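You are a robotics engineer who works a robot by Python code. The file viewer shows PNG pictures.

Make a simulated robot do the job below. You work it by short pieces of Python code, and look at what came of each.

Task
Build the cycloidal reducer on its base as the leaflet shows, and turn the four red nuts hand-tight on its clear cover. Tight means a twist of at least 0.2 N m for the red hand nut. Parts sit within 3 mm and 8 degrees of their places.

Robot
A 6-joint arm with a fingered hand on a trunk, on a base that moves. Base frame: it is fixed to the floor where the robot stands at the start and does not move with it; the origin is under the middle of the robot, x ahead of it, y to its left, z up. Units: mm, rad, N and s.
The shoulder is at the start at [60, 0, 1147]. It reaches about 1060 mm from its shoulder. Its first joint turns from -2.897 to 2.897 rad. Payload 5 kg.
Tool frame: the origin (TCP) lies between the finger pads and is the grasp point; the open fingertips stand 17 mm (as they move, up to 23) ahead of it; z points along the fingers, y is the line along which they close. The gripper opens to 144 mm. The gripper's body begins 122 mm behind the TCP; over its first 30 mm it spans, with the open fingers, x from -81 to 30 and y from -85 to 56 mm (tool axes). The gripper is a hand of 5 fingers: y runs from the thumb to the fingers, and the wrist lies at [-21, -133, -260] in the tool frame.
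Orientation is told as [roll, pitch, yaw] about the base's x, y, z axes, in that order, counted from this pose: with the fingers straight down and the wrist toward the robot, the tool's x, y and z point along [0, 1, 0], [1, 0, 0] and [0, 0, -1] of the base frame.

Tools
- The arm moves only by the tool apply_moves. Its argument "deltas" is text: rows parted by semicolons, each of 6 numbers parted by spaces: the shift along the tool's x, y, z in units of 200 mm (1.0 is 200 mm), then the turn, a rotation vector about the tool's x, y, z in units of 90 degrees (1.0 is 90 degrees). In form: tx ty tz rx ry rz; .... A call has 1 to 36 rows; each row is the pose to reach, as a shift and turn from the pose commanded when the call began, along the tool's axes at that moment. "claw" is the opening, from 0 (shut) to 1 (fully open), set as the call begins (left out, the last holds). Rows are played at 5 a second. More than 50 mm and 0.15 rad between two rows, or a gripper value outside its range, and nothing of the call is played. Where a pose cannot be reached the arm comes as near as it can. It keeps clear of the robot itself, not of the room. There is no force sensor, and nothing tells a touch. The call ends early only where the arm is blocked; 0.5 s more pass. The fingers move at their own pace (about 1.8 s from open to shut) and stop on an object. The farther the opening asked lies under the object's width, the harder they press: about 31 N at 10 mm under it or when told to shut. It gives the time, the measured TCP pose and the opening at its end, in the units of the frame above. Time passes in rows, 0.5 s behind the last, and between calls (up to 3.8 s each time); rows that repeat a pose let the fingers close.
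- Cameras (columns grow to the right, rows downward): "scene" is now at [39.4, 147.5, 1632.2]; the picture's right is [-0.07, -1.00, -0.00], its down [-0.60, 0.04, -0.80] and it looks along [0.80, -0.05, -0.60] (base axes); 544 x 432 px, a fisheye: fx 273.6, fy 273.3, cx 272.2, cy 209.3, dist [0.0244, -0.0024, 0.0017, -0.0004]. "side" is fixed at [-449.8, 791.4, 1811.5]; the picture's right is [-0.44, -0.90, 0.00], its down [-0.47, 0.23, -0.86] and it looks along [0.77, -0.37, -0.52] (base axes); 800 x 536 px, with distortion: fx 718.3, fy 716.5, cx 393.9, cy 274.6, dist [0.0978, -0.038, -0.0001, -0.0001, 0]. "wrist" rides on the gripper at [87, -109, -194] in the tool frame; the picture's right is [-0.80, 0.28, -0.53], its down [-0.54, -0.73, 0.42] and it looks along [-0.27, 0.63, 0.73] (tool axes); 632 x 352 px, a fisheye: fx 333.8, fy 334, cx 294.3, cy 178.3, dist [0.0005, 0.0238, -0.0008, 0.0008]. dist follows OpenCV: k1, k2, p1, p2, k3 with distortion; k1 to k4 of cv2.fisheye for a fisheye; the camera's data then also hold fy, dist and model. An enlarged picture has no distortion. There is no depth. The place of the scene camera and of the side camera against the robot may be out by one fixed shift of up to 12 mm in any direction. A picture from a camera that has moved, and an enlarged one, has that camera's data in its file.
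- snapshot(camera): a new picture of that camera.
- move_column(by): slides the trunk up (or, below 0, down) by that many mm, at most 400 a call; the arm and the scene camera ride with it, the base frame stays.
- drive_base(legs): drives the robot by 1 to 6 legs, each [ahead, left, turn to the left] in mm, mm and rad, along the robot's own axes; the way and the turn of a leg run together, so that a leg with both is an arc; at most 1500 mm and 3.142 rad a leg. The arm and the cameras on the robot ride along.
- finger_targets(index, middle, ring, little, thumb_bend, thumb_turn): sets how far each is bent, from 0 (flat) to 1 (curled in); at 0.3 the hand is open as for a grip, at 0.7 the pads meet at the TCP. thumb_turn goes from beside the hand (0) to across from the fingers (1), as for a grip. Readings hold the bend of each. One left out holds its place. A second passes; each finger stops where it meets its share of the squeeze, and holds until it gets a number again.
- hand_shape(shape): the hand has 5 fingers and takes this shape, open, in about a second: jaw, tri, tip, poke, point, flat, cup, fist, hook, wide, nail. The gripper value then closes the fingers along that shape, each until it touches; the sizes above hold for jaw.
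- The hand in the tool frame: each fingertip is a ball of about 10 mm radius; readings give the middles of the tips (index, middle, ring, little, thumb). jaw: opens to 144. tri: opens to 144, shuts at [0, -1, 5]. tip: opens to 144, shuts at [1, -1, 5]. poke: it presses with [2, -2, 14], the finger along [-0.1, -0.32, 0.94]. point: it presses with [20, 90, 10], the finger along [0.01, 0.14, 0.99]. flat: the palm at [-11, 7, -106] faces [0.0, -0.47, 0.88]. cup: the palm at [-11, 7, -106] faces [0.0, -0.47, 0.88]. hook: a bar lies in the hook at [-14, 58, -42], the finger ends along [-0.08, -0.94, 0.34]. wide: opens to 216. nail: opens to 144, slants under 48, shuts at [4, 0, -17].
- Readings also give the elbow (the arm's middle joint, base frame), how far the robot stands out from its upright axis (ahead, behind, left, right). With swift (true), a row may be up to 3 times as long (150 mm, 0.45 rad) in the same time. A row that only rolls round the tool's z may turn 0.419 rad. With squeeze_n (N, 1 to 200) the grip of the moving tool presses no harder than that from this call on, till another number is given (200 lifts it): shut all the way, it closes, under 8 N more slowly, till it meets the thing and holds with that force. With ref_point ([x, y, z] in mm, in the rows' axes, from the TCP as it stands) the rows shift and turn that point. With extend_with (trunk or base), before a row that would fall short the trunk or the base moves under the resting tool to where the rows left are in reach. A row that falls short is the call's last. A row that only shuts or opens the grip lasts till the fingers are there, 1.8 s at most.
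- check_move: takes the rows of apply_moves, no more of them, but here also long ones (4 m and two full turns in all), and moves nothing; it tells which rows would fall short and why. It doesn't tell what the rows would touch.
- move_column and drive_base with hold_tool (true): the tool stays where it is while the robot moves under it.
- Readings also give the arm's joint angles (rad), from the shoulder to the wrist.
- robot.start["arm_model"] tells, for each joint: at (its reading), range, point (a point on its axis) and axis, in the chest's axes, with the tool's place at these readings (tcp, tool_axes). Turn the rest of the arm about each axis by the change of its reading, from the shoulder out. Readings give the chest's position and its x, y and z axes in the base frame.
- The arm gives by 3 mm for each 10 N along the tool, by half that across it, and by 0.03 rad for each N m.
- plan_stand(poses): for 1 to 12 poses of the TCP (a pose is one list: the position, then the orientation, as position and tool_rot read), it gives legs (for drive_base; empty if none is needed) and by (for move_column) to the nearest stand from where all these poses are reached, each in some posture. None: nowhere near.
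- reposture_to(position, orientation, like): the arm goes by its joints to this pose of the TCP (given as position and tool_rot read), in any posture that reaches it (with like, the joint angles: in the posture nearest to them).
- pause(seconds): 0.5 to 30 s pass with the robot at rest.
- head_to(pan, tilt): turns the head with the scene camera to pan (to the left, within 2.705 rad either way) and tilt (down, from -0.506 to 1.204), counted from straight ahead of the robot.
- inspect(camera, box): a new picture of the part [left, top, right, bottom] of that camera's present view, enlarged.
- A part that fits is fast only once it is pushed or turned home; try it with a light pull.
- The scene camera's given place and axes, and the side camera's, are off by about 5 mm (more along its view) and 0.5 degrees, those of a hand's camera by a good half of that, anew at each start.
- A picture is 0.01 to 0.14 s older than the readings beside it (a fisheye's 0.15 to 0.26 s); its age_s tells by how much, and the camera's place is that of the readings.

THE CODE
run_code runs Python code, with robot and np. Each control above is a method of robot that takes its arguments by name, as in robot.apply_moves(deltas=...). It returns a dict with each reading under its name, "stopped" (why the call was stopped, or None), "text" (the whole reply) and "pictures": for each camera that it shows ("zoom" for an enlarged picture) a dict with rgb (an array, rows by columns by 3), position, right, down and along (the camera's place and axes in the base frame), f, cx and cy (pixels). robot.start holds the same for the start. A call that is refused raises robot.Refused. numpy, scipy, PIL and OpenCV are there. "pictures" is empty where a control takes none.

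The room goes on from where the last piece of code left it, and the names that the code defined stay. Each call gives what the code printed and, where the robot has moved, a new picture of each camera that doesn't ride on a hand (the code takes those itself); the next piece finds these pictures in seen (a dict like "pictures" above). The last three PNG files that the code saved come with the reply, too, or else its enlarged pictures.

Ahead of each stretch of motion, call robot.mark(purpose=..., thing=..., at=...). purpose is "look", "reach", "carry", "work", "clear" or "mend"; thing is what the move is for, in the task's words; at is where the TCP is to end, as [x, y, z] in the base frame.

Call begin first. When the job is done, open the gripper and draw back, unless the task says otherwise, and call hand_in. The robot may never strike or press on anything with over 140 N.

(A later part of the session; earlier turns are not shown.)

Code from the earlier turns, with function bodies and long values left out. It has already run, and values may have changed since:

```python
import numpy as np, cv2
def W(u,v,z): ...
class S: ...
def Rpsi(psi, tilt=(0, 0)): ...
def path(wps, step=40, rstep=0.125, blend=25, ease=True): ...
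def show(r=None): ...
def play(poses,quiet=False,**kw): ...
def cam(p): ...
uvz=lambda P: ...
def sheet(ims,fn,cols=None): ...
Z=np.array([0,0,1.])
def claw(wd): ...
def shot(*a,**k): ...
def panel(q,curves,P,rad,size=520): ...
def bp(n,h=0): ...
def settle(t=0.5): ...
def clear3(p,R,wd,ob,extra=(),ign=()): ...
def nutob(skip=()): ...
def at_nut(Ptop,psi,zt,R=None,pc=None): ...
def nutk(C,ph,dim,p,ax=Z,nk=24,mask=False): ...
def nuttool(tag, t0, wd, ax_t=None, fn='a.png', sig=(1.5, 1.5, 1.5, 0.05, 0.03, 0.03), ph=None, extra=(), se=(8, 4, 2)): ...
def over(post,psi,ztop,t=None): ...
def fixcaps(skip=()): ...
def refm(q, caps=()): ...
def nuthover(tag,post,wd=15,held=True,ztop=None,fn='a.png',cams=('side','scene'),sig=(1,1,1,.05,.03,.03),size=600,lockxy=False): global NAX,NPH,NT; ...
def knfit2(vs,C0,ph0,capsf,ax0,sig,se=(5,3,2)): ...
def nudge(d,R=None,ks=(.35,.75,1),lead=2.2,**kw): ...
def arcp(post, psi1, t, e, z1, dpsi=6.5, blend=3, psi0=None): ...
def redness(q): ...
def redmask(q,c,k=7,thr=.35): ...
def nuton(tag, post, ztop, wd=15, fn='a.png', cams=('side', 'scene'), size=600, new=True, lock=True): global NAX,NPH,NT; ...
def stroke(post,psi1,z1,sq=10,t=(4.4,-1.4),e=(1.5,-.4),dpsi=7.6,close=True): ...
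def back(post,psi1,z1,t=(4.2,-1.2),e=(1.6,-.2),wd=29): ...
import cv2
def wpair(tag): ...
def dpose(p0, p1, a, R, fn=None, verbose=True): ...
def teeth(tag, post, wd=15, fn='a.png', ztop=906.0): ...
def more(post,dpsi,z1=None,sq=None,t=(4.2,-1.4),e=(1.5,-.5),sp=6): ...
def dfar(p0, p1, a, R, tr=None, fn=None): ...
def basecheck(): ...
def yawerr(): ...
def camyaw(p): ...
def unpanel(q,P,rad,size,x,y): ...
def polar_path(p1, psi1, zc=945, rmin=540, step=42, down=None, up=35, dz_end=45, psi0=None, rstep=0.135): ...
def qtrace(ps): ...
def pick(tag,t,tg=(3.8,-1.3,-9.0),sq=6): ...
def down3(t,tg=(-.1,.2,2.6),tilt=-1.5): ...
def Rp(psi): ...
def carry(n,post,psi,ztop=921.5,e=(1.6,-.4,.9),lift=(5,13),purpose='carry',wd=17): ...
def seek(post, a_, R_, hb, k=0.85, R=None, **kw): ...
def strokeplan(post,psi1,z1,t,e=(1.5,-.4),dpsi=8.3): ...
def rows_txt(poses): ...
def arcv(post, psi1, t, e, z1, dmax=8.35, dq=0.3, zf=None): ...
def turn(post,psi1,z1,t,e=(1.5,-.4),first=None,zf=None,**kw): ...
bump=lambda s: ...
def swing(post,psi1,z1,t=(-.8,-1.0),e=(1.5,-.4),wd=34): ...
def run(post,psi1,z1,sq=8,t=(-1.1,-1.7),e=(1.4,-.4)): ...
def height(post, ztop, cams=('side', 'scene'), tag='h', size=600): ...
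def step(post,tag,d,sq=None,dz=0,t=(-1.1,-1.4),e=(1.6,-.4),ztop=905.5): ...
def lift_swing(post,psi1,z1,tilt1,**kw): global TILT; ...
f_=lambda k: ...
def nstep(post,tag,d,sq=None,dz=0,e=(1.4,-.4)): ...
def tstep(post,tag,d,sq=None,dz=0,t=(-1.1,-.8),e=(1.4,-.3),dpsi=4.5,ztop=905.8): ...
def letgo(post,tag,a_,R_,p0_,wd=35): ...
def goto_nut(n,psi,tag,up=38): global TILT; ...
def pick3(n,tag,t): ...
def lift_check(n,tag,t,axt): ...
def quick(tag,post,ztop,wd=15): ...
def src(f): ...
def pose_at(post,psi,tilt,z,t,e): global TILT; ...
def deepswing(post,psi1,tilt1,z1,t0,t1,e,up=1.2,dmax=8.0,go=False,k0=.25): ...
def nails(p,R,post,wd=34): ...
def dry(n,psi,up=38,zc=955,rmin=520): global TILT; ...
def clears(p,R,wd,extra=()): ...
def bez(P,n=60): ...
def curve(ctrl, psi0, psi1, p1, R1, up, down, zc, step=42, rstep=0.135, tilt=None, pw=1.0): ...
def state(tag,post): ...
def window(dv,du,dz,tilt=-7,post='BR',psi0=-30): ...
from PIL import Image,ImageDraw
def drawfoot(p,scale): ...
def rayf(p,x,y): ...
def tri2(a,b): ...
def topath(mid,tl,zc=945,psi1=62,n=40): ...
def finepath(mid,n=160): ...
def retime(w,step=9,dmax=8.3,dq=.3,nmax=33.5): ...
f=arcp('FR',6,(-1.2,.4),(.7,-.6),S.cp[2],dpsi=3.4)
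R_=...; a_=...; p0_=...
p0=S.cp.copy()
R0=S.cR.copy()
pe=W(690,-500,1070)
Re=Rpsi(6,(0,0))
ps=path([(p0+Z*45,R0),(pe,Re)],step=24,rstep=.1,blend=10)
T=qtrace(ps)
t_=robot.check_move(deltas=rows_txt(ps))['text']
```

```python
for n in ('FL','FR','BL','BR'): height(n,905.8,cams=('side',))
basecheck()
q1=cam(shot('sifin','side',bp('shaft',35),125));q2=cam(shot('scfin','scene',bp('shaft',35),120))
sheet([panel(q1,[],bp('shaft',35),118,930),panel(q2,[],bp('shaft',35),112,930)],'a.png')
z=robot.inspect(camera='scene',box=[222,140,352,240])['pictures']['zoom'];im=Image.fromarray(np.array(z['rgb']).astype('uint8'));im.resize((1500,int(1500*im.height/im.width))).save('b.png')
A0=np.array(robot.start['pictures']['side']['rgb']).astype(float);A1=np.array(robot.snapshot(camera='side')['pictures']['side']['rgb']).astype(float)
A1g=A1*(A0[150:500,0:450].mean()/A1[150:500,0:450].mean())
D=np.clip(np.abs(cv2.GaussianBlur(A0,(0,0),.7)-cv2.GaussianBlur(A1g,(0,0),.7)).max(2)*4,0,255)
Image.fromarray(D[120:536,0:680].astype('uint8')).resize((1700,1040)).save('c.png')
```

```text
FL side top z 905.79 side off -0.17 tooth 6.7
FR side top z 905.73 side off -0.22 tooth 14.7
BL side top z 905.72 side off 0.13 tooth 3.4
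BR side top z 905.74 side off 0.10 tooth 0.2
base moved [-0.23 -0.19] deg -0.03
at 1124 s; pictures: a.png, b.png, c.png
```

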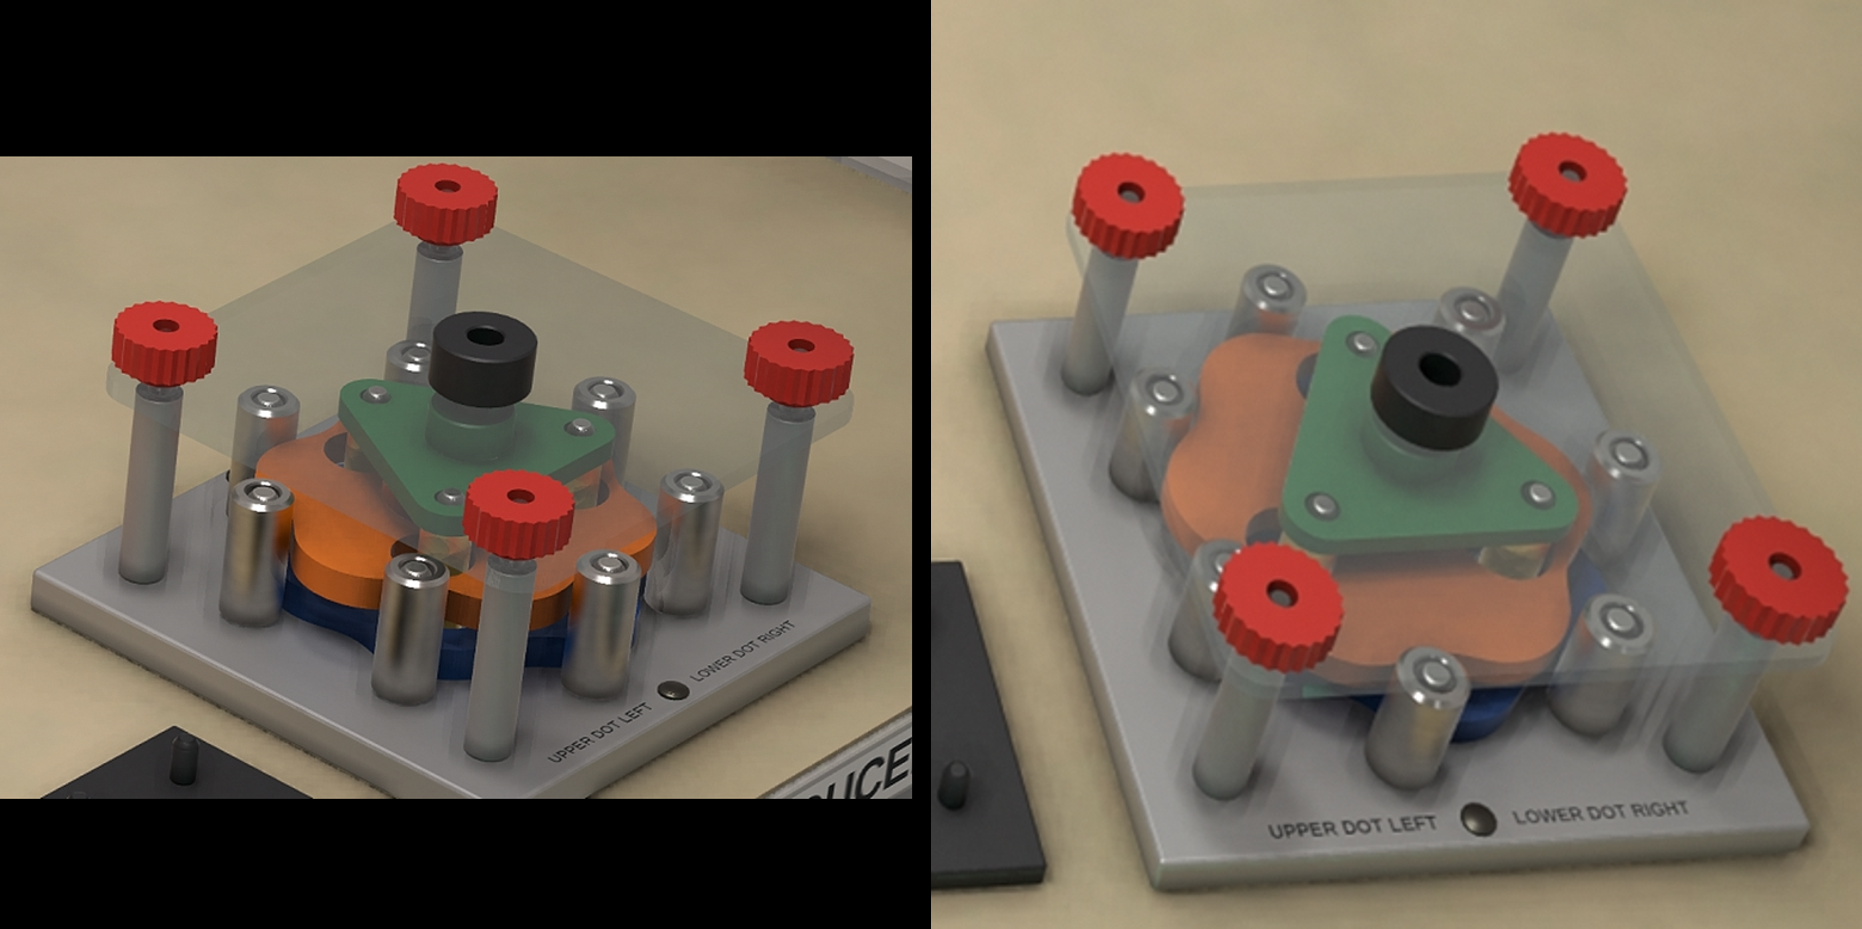

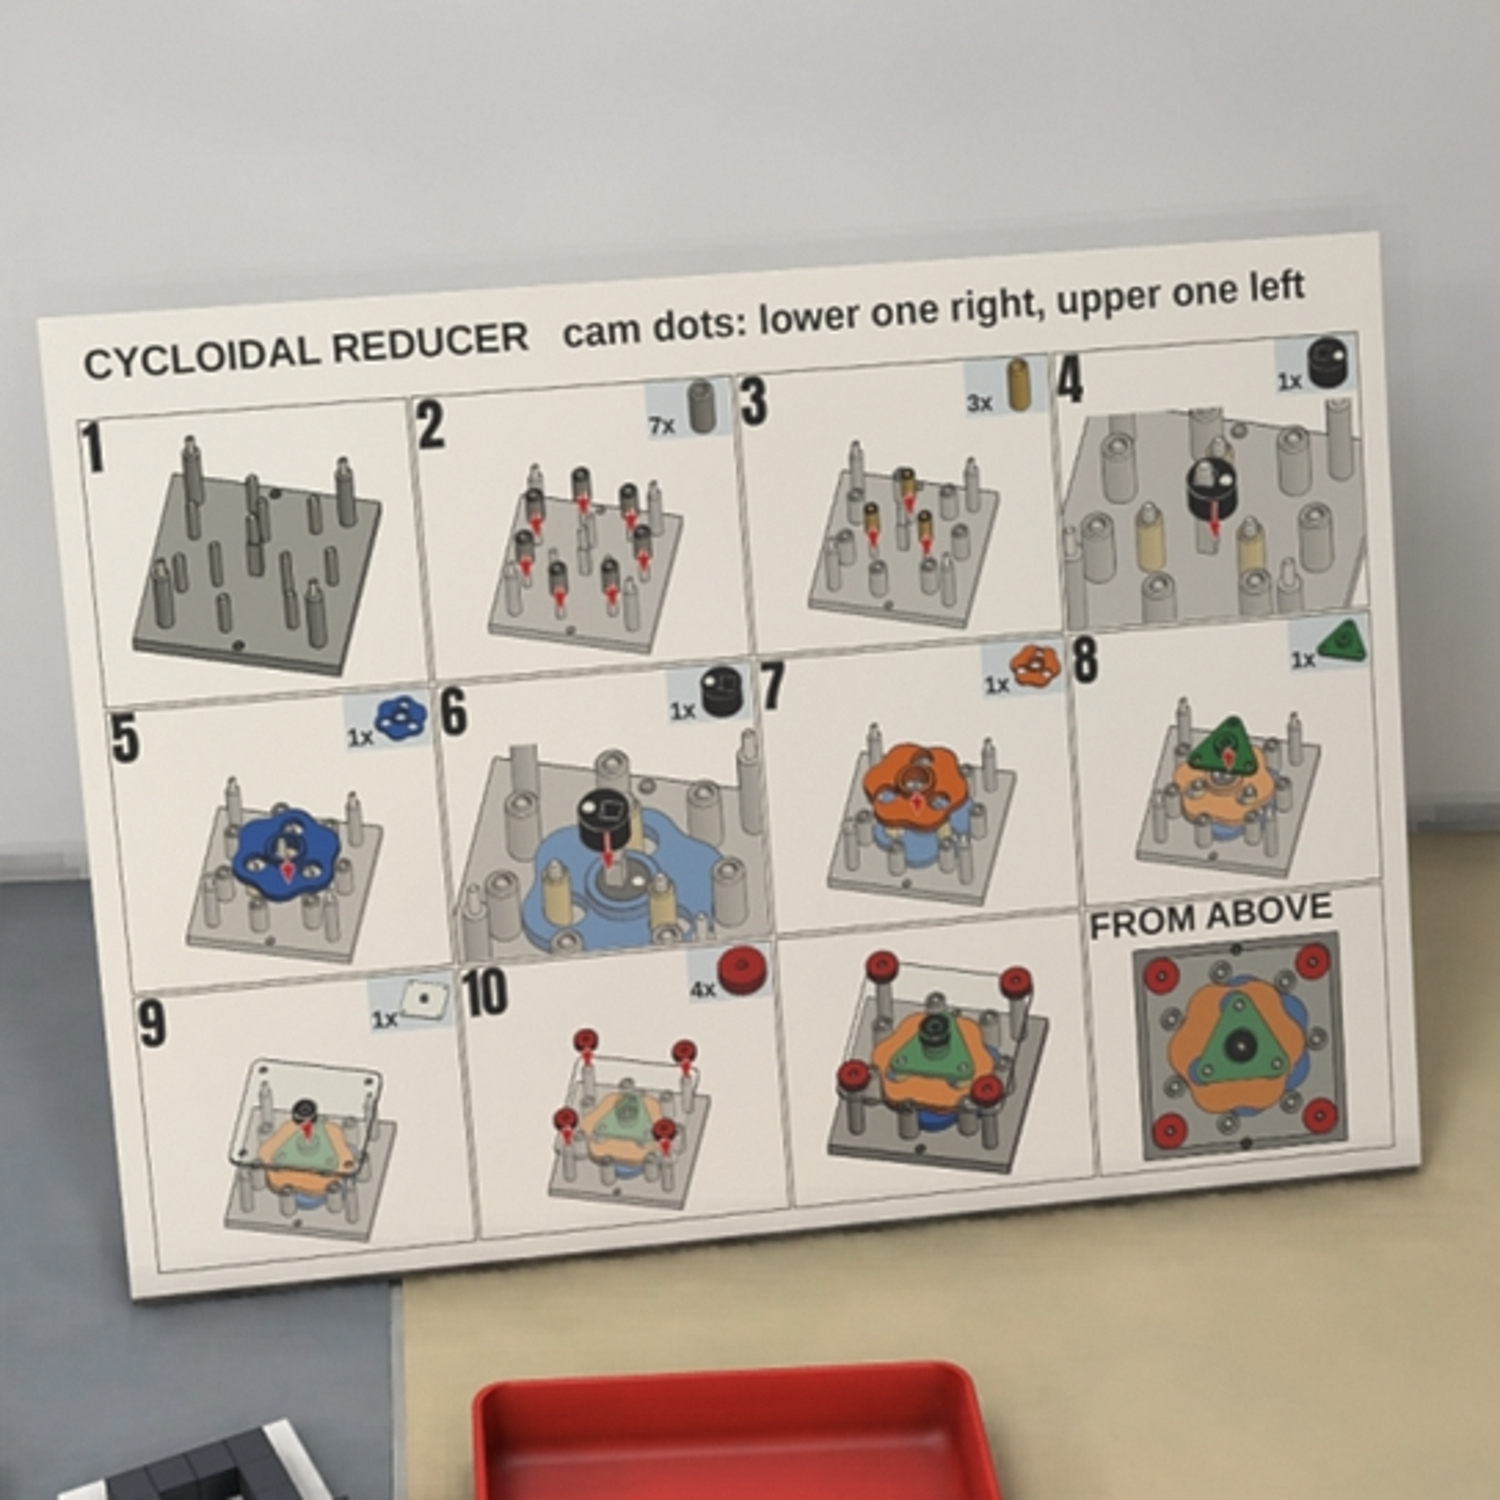

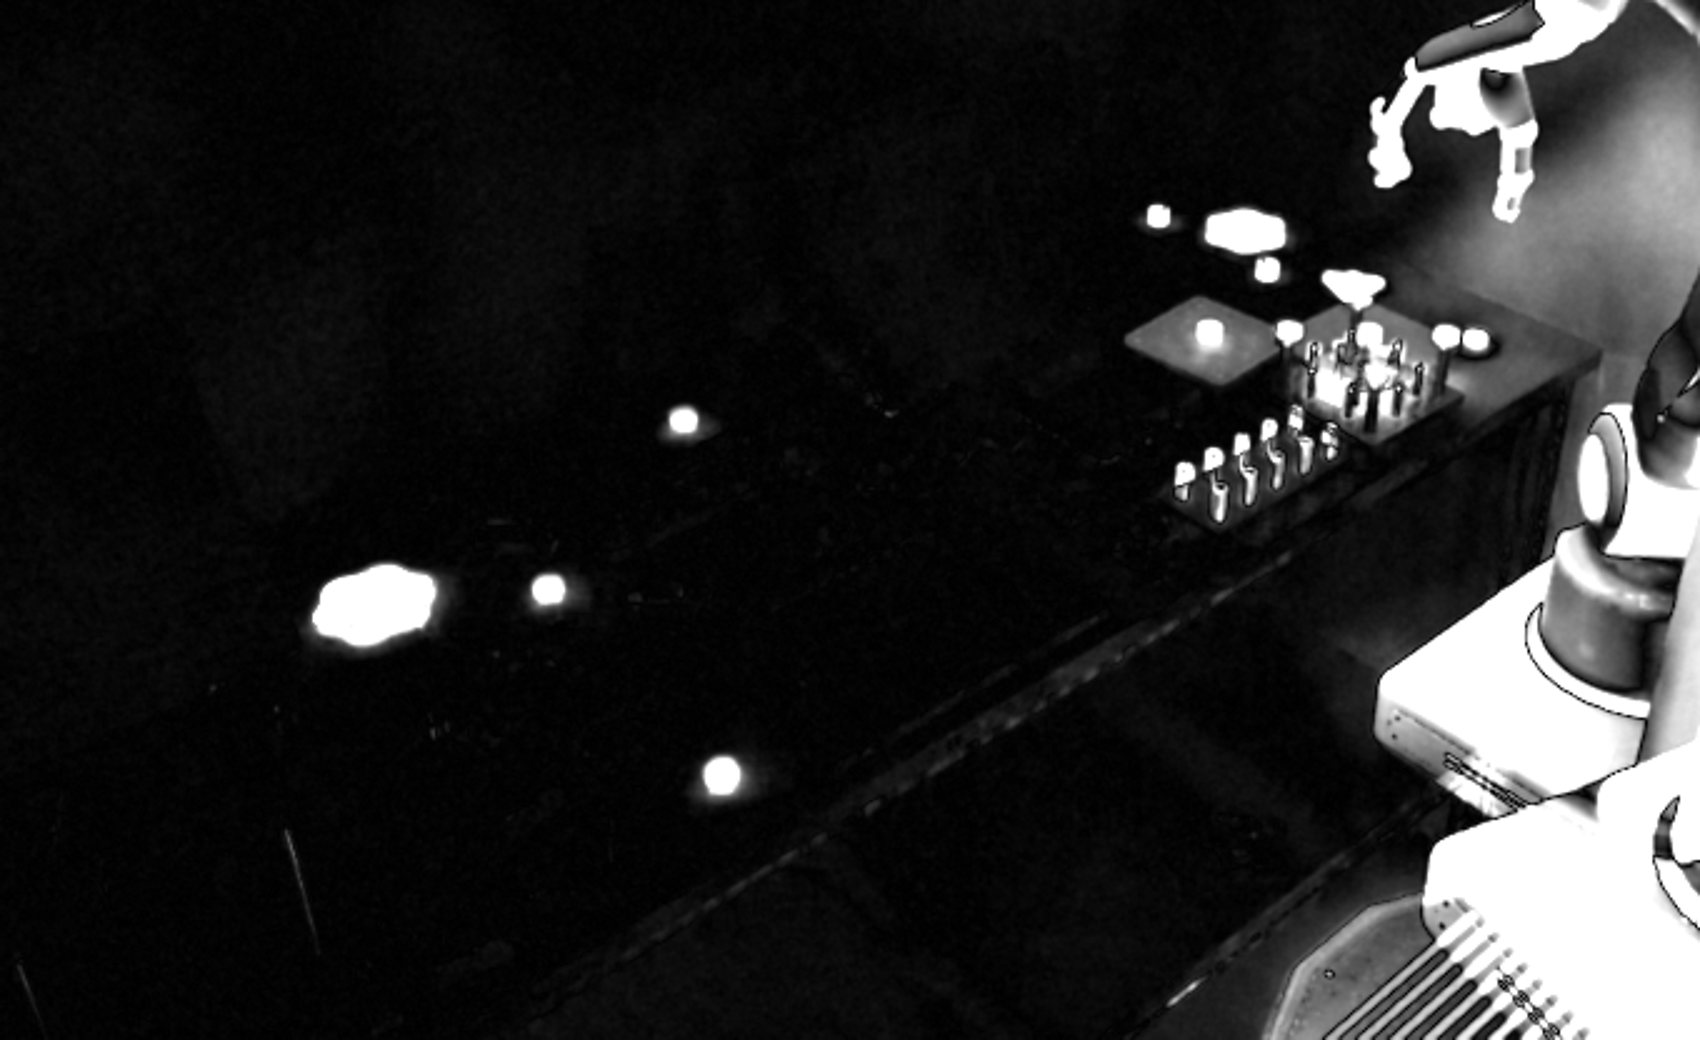

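Request:
hand_in()

```text
Handed in.
```

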